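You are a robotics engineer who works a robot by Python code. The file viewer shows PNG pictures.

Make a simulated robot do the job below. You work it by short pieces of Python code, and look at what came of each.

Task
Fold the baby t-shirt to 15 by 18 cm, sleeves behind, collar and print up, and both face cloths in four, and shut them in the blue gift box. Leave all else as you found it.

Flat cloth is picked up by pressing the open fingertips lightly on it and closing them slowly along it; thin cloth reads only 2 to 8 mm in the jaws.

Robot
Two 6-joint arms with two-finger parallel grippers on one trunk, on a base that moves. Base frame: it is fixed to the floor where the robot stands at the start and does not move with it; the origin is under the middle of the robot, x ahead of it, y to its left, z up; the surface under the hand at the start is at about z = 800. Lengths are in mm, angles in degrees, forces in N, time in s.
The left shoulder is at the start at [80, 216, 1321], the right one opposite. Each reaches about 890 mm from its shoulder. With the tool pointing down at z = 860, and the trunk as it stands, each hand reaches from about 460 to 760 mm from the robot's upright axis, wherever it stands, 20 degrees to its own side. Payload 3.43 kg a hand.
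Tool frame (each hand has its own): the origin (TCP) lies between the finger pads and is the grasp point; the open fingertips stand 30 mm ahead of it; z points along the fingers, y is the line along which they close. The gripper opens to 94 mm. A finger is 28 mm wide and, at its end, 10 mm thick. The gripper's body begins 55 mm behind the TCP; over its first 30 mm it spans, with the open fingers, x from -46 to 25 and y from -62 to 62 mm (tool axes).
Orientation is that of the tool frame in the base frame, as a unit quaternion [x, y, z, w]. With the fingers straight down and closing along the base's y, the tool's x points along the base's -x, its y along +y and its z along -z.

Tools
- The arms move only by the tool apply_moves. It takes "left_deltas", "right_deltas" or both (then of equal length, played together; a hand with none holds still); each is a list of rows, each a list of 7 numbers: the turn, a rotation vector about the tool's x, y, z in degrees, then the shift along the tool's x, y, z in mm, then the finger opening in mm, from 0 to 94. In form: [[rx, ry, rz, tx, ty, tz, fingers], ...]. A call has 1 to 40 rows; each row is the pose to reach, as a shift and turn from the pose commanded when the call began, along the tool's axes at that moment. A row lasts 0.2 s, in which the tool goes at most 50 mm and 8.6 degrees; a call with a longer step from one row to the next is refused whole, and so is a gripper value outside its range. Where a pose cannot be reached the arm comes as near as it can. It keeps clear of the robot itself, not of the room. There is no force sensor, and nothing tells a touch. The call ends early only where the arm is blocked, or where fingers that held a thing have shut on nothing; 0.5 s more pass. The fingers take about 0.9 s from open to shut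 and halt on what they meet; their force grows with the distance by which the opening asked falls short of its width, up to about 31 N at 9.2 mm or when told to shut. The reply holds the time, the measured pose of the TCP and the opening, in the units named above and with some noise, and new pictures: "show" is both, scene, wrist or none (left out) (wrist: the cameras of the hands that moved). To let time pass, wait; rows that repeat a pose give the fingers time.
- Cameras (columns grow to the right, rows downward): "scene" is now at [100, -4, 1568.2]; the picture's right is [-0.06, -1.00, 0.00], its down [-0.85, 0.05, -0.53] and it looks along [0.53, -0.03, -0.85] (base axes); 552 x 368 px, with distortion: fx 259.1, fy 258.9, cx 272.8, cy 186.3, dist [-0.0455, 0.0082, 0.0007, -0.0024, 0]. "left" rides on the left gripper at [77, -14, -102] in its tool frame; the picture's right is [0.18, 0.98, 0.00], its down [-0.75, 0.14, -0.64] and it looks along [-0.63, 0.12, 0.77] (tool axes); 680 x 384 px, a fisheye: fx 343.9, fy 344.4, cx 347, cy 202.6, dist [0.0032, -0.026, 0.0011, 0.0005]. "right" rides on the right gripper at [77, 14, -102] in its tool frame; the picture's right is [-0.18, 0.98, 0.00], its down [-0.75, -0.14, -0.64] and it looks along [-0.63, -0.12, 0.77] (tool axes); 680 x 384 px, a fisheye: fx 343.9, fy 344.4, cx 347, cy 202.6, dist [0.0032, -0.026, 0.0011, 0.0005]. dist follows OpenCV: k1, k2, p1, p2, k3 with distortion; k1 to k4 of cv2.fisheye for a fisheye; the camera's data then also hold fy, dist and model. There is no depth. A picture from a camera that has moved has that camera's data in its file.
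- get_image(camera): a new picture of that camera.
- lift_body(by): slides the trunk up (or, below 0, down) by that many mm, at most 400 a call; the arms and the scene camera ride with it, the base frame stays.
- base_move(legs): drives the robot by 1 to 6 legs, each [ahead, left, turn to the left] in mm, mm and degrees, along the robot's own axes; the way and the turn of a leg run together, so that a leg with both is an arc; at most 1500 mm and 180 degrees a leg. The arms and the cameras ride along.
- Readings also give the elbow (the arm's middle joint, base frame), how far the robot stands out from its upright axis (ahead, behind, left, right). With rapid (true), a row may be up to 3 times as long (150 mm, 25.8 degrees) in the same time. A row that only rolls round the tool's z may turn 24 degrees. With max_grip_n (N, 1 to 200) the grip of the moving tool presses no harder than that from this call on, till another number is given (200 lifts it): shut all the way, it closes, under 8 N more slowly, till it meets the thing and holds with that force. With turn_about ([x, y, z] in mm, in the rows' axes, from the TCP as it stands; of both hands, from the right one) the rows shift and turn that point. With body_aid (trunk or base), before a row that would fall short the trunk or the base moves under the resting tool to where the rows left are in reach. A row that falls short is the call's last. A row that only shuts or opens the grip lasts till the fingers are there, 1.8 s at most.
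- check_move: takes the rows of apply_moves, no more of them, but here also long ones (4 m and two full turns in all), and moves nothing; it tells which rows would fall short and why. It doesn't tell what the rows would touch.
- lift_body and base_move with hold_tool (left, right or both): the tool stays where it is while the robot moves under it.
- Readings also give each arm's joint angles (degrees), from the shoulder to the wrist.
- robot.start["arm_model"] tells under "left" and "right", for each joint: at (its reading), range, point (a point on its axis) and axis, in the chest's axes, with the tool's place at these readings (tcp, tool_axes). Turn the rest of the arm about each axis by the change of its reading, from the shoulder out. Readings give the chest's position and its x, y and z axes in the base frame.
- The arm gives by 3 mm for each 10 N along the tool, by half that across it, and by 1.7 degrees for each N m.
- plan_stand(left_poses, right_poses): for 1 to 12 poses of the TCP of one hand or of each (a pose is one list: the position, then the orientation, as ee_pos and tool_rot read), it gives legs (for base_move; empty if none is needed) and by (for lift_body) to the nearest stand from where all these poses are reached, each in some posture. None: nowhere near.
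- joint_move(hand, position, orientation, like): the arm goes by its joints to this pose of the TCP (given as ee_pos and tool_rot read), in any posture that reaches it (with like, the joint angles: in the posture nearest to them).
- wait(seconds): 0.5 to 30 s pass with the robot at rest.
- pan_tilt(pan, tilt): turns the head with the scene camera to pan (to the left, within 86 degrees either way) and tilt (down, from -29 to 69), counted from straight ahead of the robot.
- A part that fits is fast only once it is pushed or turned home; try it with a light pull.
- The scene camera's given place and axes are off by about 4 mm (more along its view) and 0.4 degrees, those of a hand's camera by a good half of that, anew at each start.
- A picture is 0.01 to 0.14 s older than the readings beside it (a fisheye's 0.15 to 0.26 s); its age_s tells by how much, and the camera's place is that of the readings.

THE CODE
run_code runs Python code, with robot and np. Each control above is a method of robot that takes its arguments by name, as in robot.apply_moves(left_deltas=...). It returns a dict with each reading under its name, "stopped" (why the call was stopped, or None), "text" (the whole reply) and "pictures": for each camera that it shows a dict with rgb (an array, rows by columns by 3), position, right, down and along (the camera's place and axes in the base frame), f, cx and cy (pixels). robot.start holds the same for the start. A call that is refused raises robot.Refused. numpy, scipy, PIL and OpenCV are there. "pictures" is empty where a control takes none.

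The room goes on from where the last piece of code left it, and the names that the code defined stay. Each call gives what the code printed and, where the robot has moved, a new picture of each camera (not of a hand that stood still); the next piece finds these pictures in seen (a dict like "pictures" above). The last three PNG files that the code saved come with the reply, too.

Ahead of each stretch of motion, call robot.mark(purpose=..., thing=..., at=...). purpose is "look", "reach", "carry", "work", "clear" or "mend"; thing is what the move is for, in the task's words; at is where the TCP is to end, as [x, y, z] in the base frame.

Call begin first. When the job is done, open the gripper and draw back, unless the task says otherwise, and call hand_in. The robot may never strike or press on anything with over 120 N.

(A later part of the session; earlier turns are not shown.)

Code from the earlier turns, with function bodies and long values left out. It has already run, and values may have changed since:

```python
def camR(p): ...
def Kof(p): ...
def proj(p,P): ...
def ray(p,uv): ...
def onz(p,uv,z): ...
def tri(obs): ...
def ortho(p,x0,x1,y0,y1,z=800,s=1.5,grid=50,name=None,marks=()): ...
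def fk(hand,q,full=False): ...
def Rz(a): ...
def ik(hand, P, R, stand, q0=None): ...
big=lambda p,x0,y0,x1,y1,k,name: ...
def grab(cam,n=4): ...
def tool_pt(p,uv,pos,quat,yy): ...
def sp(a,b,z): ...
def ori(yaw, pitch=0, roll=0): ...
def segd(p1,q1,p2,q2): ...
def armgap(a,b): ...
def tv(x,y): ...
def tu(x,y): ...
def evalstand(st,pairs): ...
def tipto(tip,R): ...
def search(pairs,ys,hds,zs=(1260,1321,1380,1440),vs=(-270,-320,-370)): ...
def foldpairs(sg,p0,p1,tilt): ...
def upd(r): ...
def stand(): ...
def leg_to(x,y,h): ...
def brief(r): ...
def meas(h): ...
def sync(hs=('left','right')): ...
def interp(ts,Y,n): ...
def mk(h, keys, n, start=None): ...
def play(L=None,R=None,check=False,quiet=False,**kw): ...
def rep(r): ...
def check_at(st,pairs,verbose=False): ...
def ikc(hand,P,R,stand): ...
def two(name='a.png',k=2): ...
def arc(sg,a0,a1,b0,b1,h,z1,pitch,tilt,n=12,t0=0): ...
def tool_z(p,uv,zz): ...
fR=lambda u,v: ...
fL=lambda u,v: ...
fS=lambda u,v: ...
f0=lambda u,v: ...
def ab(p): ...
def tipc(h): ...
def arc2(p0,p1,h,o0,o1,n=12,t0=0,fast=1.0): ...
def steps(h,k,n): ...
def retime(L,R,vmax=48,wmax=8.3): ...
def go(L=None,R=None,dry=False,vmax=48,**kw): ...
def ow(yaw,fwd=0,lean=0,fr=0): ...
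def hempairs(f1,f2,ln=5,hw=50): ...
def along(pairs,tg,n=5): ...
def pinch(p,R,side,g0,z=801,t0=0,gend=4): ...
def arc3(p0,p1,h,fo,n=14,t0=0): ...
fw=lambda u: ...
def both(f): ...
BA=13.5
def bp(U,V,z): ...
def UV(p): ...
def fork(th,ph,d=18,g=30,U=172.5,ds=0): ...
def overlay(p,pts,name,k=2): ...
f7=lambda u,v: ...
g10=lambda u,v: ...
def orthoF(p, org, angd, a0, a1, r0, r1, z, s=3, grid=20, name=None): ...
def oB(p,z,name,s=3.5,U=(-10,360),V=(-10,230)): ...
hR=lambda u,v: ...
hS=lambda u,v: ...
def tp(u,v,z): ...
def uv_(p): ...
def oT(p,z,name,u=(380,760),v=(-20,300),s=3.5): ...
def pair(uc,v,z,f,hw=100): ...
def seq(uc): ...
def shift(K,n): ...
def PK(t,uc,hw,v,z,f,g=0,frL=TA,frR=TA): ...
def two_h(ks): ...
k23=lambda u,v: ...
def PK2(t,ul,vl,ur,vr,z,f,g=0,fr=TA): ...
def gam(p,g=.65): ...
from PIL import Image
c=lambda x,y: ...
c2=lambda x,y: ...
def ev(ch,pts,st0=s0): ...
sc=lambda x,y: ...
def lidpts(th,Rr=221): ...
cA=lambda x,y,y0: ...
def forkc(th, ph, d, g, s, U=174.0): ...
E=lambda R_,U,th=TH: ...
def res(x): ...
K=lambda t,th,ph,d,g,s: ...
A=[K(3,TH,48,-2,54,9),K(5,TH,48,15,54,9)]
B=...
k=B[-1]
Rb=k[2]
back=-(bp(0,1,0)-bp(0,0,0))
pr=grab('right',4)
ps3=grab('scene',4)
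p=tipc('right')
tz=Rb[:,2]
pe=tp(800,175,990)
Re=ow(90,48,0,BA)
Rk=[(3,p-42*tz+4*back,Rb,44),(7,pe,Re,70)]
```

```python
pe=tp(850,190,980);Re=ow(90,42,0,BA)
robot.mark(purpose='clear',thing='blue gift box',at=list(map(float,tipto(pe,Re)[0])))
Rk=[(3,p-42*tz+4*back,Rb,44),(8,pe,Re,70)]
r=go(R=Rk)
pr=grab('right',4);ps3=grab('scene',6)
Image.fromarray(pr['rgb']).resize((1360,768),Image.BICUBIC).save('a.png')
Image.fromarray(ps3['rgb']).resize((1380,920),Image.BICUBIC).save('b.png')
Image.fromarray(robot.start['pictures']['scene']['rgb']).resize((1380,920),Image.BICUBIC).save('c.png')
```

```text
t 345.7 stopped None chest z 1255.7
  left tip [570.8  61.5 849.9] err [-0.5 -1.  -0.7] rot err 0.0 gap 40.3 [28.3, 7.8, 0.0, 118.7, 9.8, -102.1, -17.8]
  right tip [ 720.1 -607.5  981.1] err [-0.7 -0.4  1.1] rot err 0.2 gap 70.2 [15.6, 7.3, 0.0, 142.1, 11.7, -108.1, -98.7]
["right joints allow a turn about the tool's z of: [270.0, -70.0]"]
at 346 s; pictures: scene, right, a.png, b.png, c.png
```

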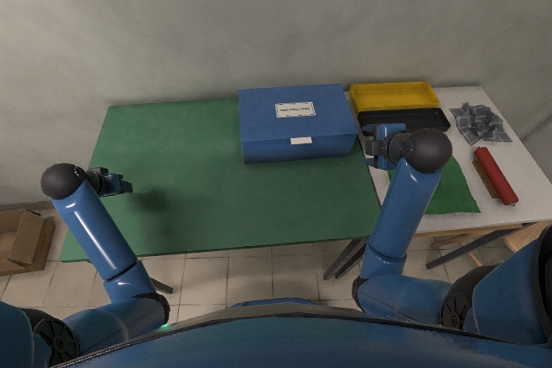

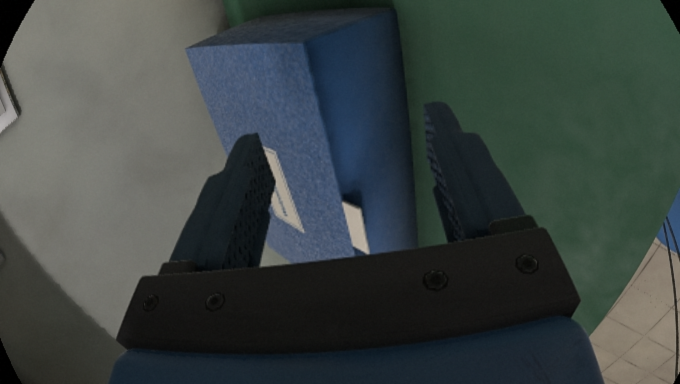

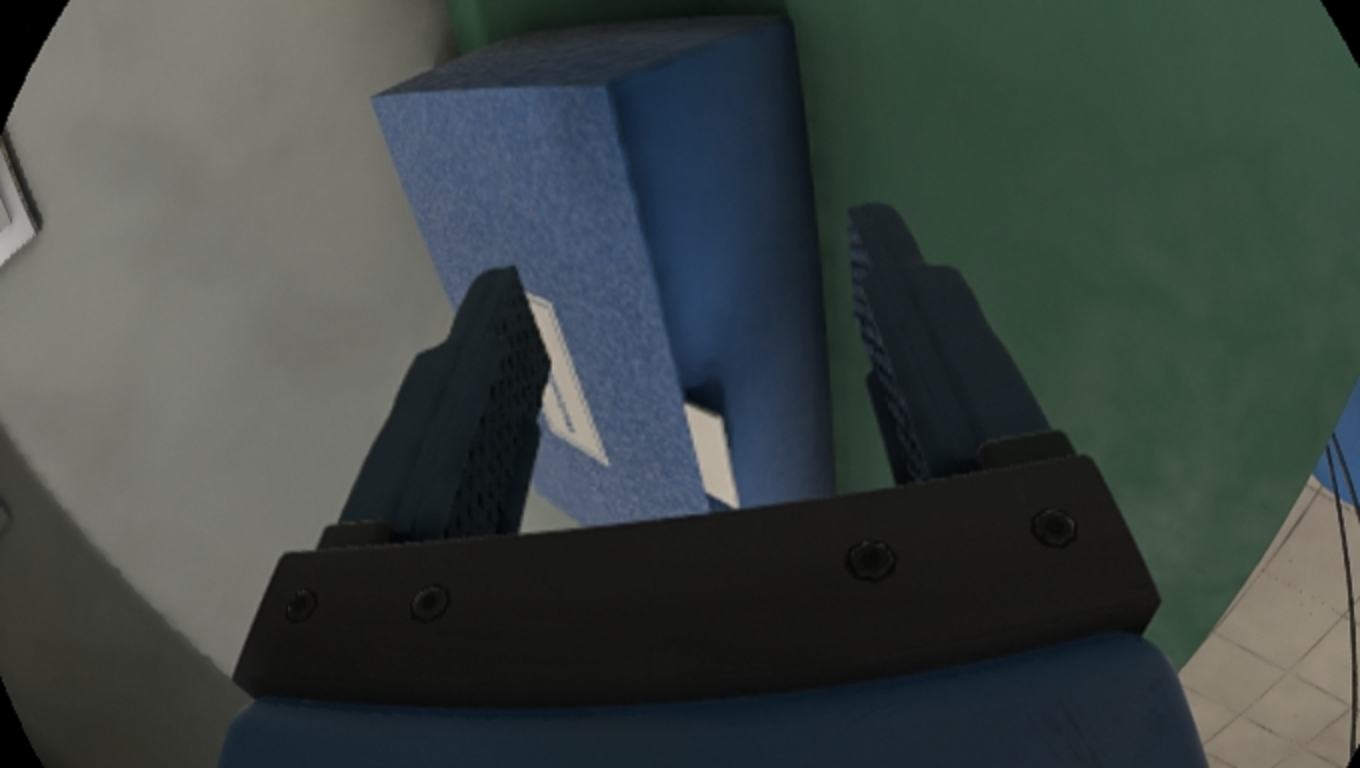

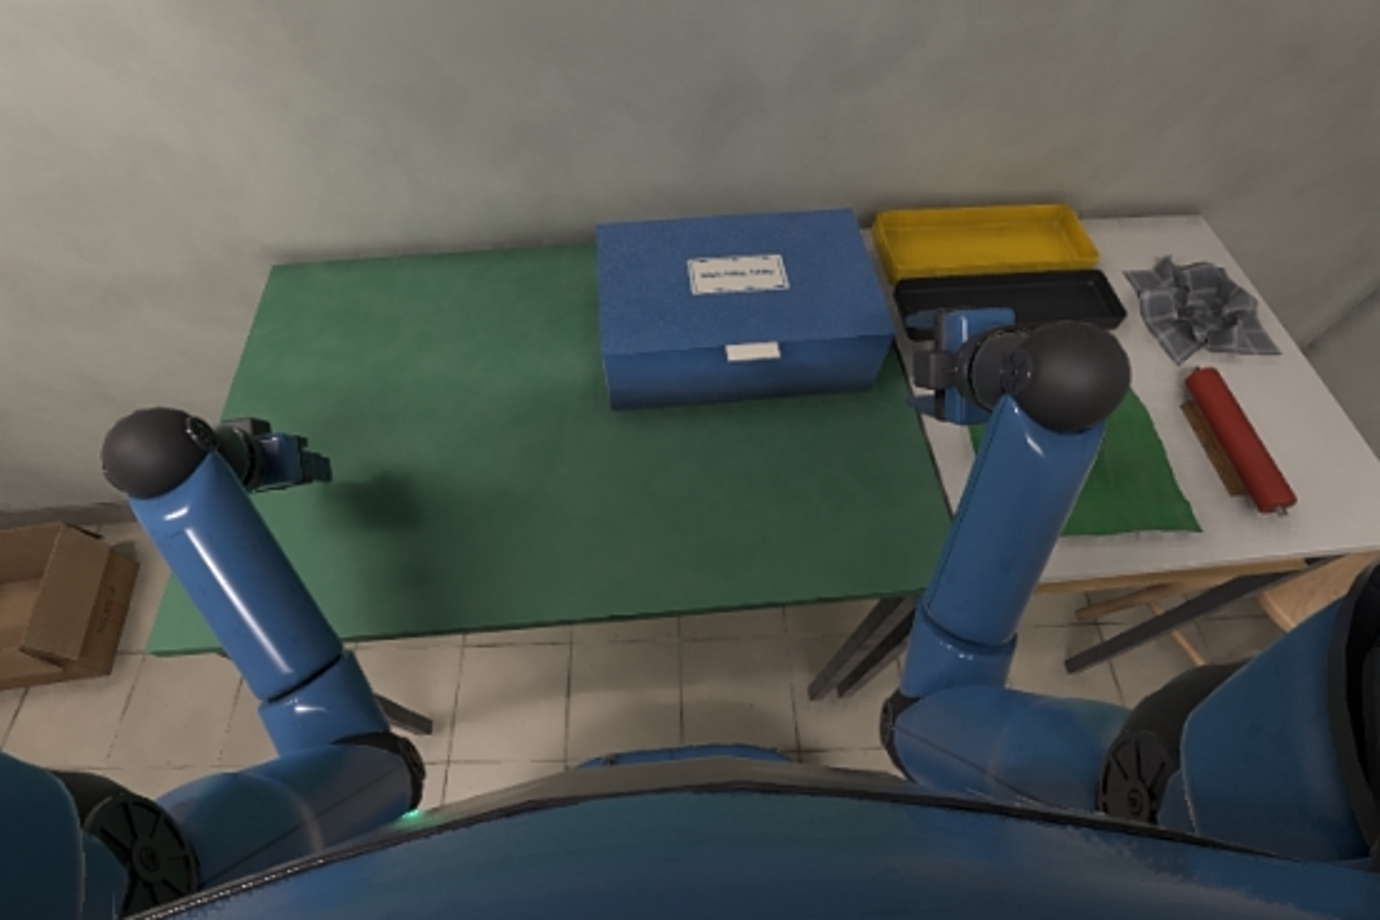

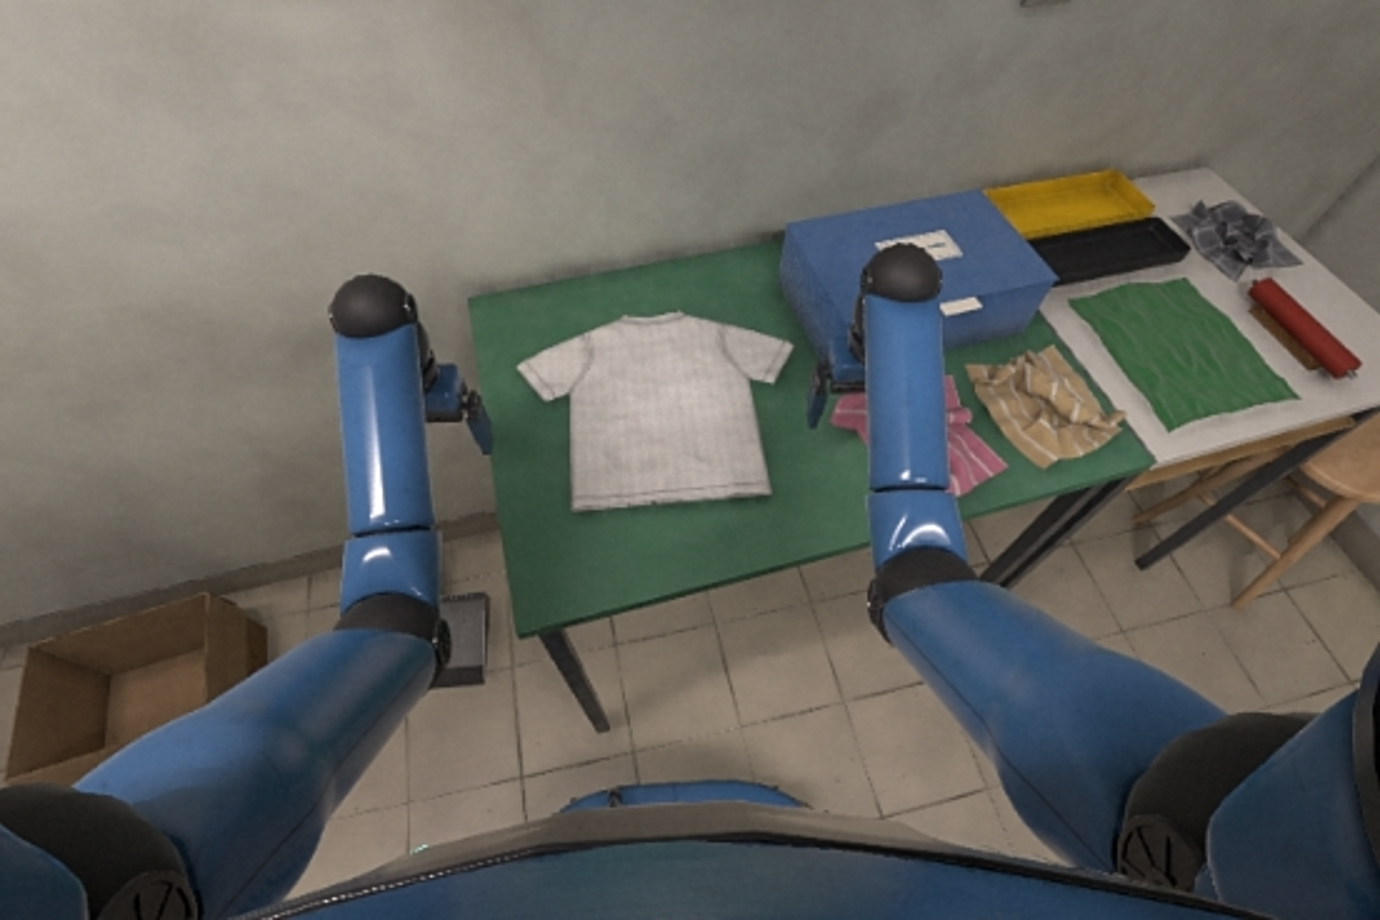

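```python
p0_=robot.start['pictures']['scene']
k=lambda x,y:((x+.5)/2.5-.5,(y+.5)/2.5-.5)
for n,a,b,z in[('lid back left',(786,224),(597,225),921),('lid back right',(981,189),(853,209),921),('lid front right',(1058,281),(895,333),921),('sheet near right',(1299,399),(1201,531),801),('grey cloth right',(1299,263),(1280,352),803),('roller near end',(1350,368),(1278,505),825)]:
    A_=onz(p0_,[k(*a)],z)[0];B_=onz(ps3,[k(*b)],z)[0];print(n,np.round(A_[:2]),np.round(B_[:2]),round(np.linalg.norm(A_-B_)))
```

```text
lid back left [ 942. -214.] [ 946. -218.] 6
lid back right [1021. -554.] [1024. -557.] 5
lid front right [ 797. -600.] [ 806. -604.] 10
sheet near right [  651. -1006.] [  653. -1006.] 3
grey cloth right [  957. -1194.] [  963. -1206.] 13
roller near end [  690. -1099.] [  688. -1094.] 5
at 346 s; pictures: none, as the robot has not moved
```

Request:
hand_in()

```text
Handed in.
```

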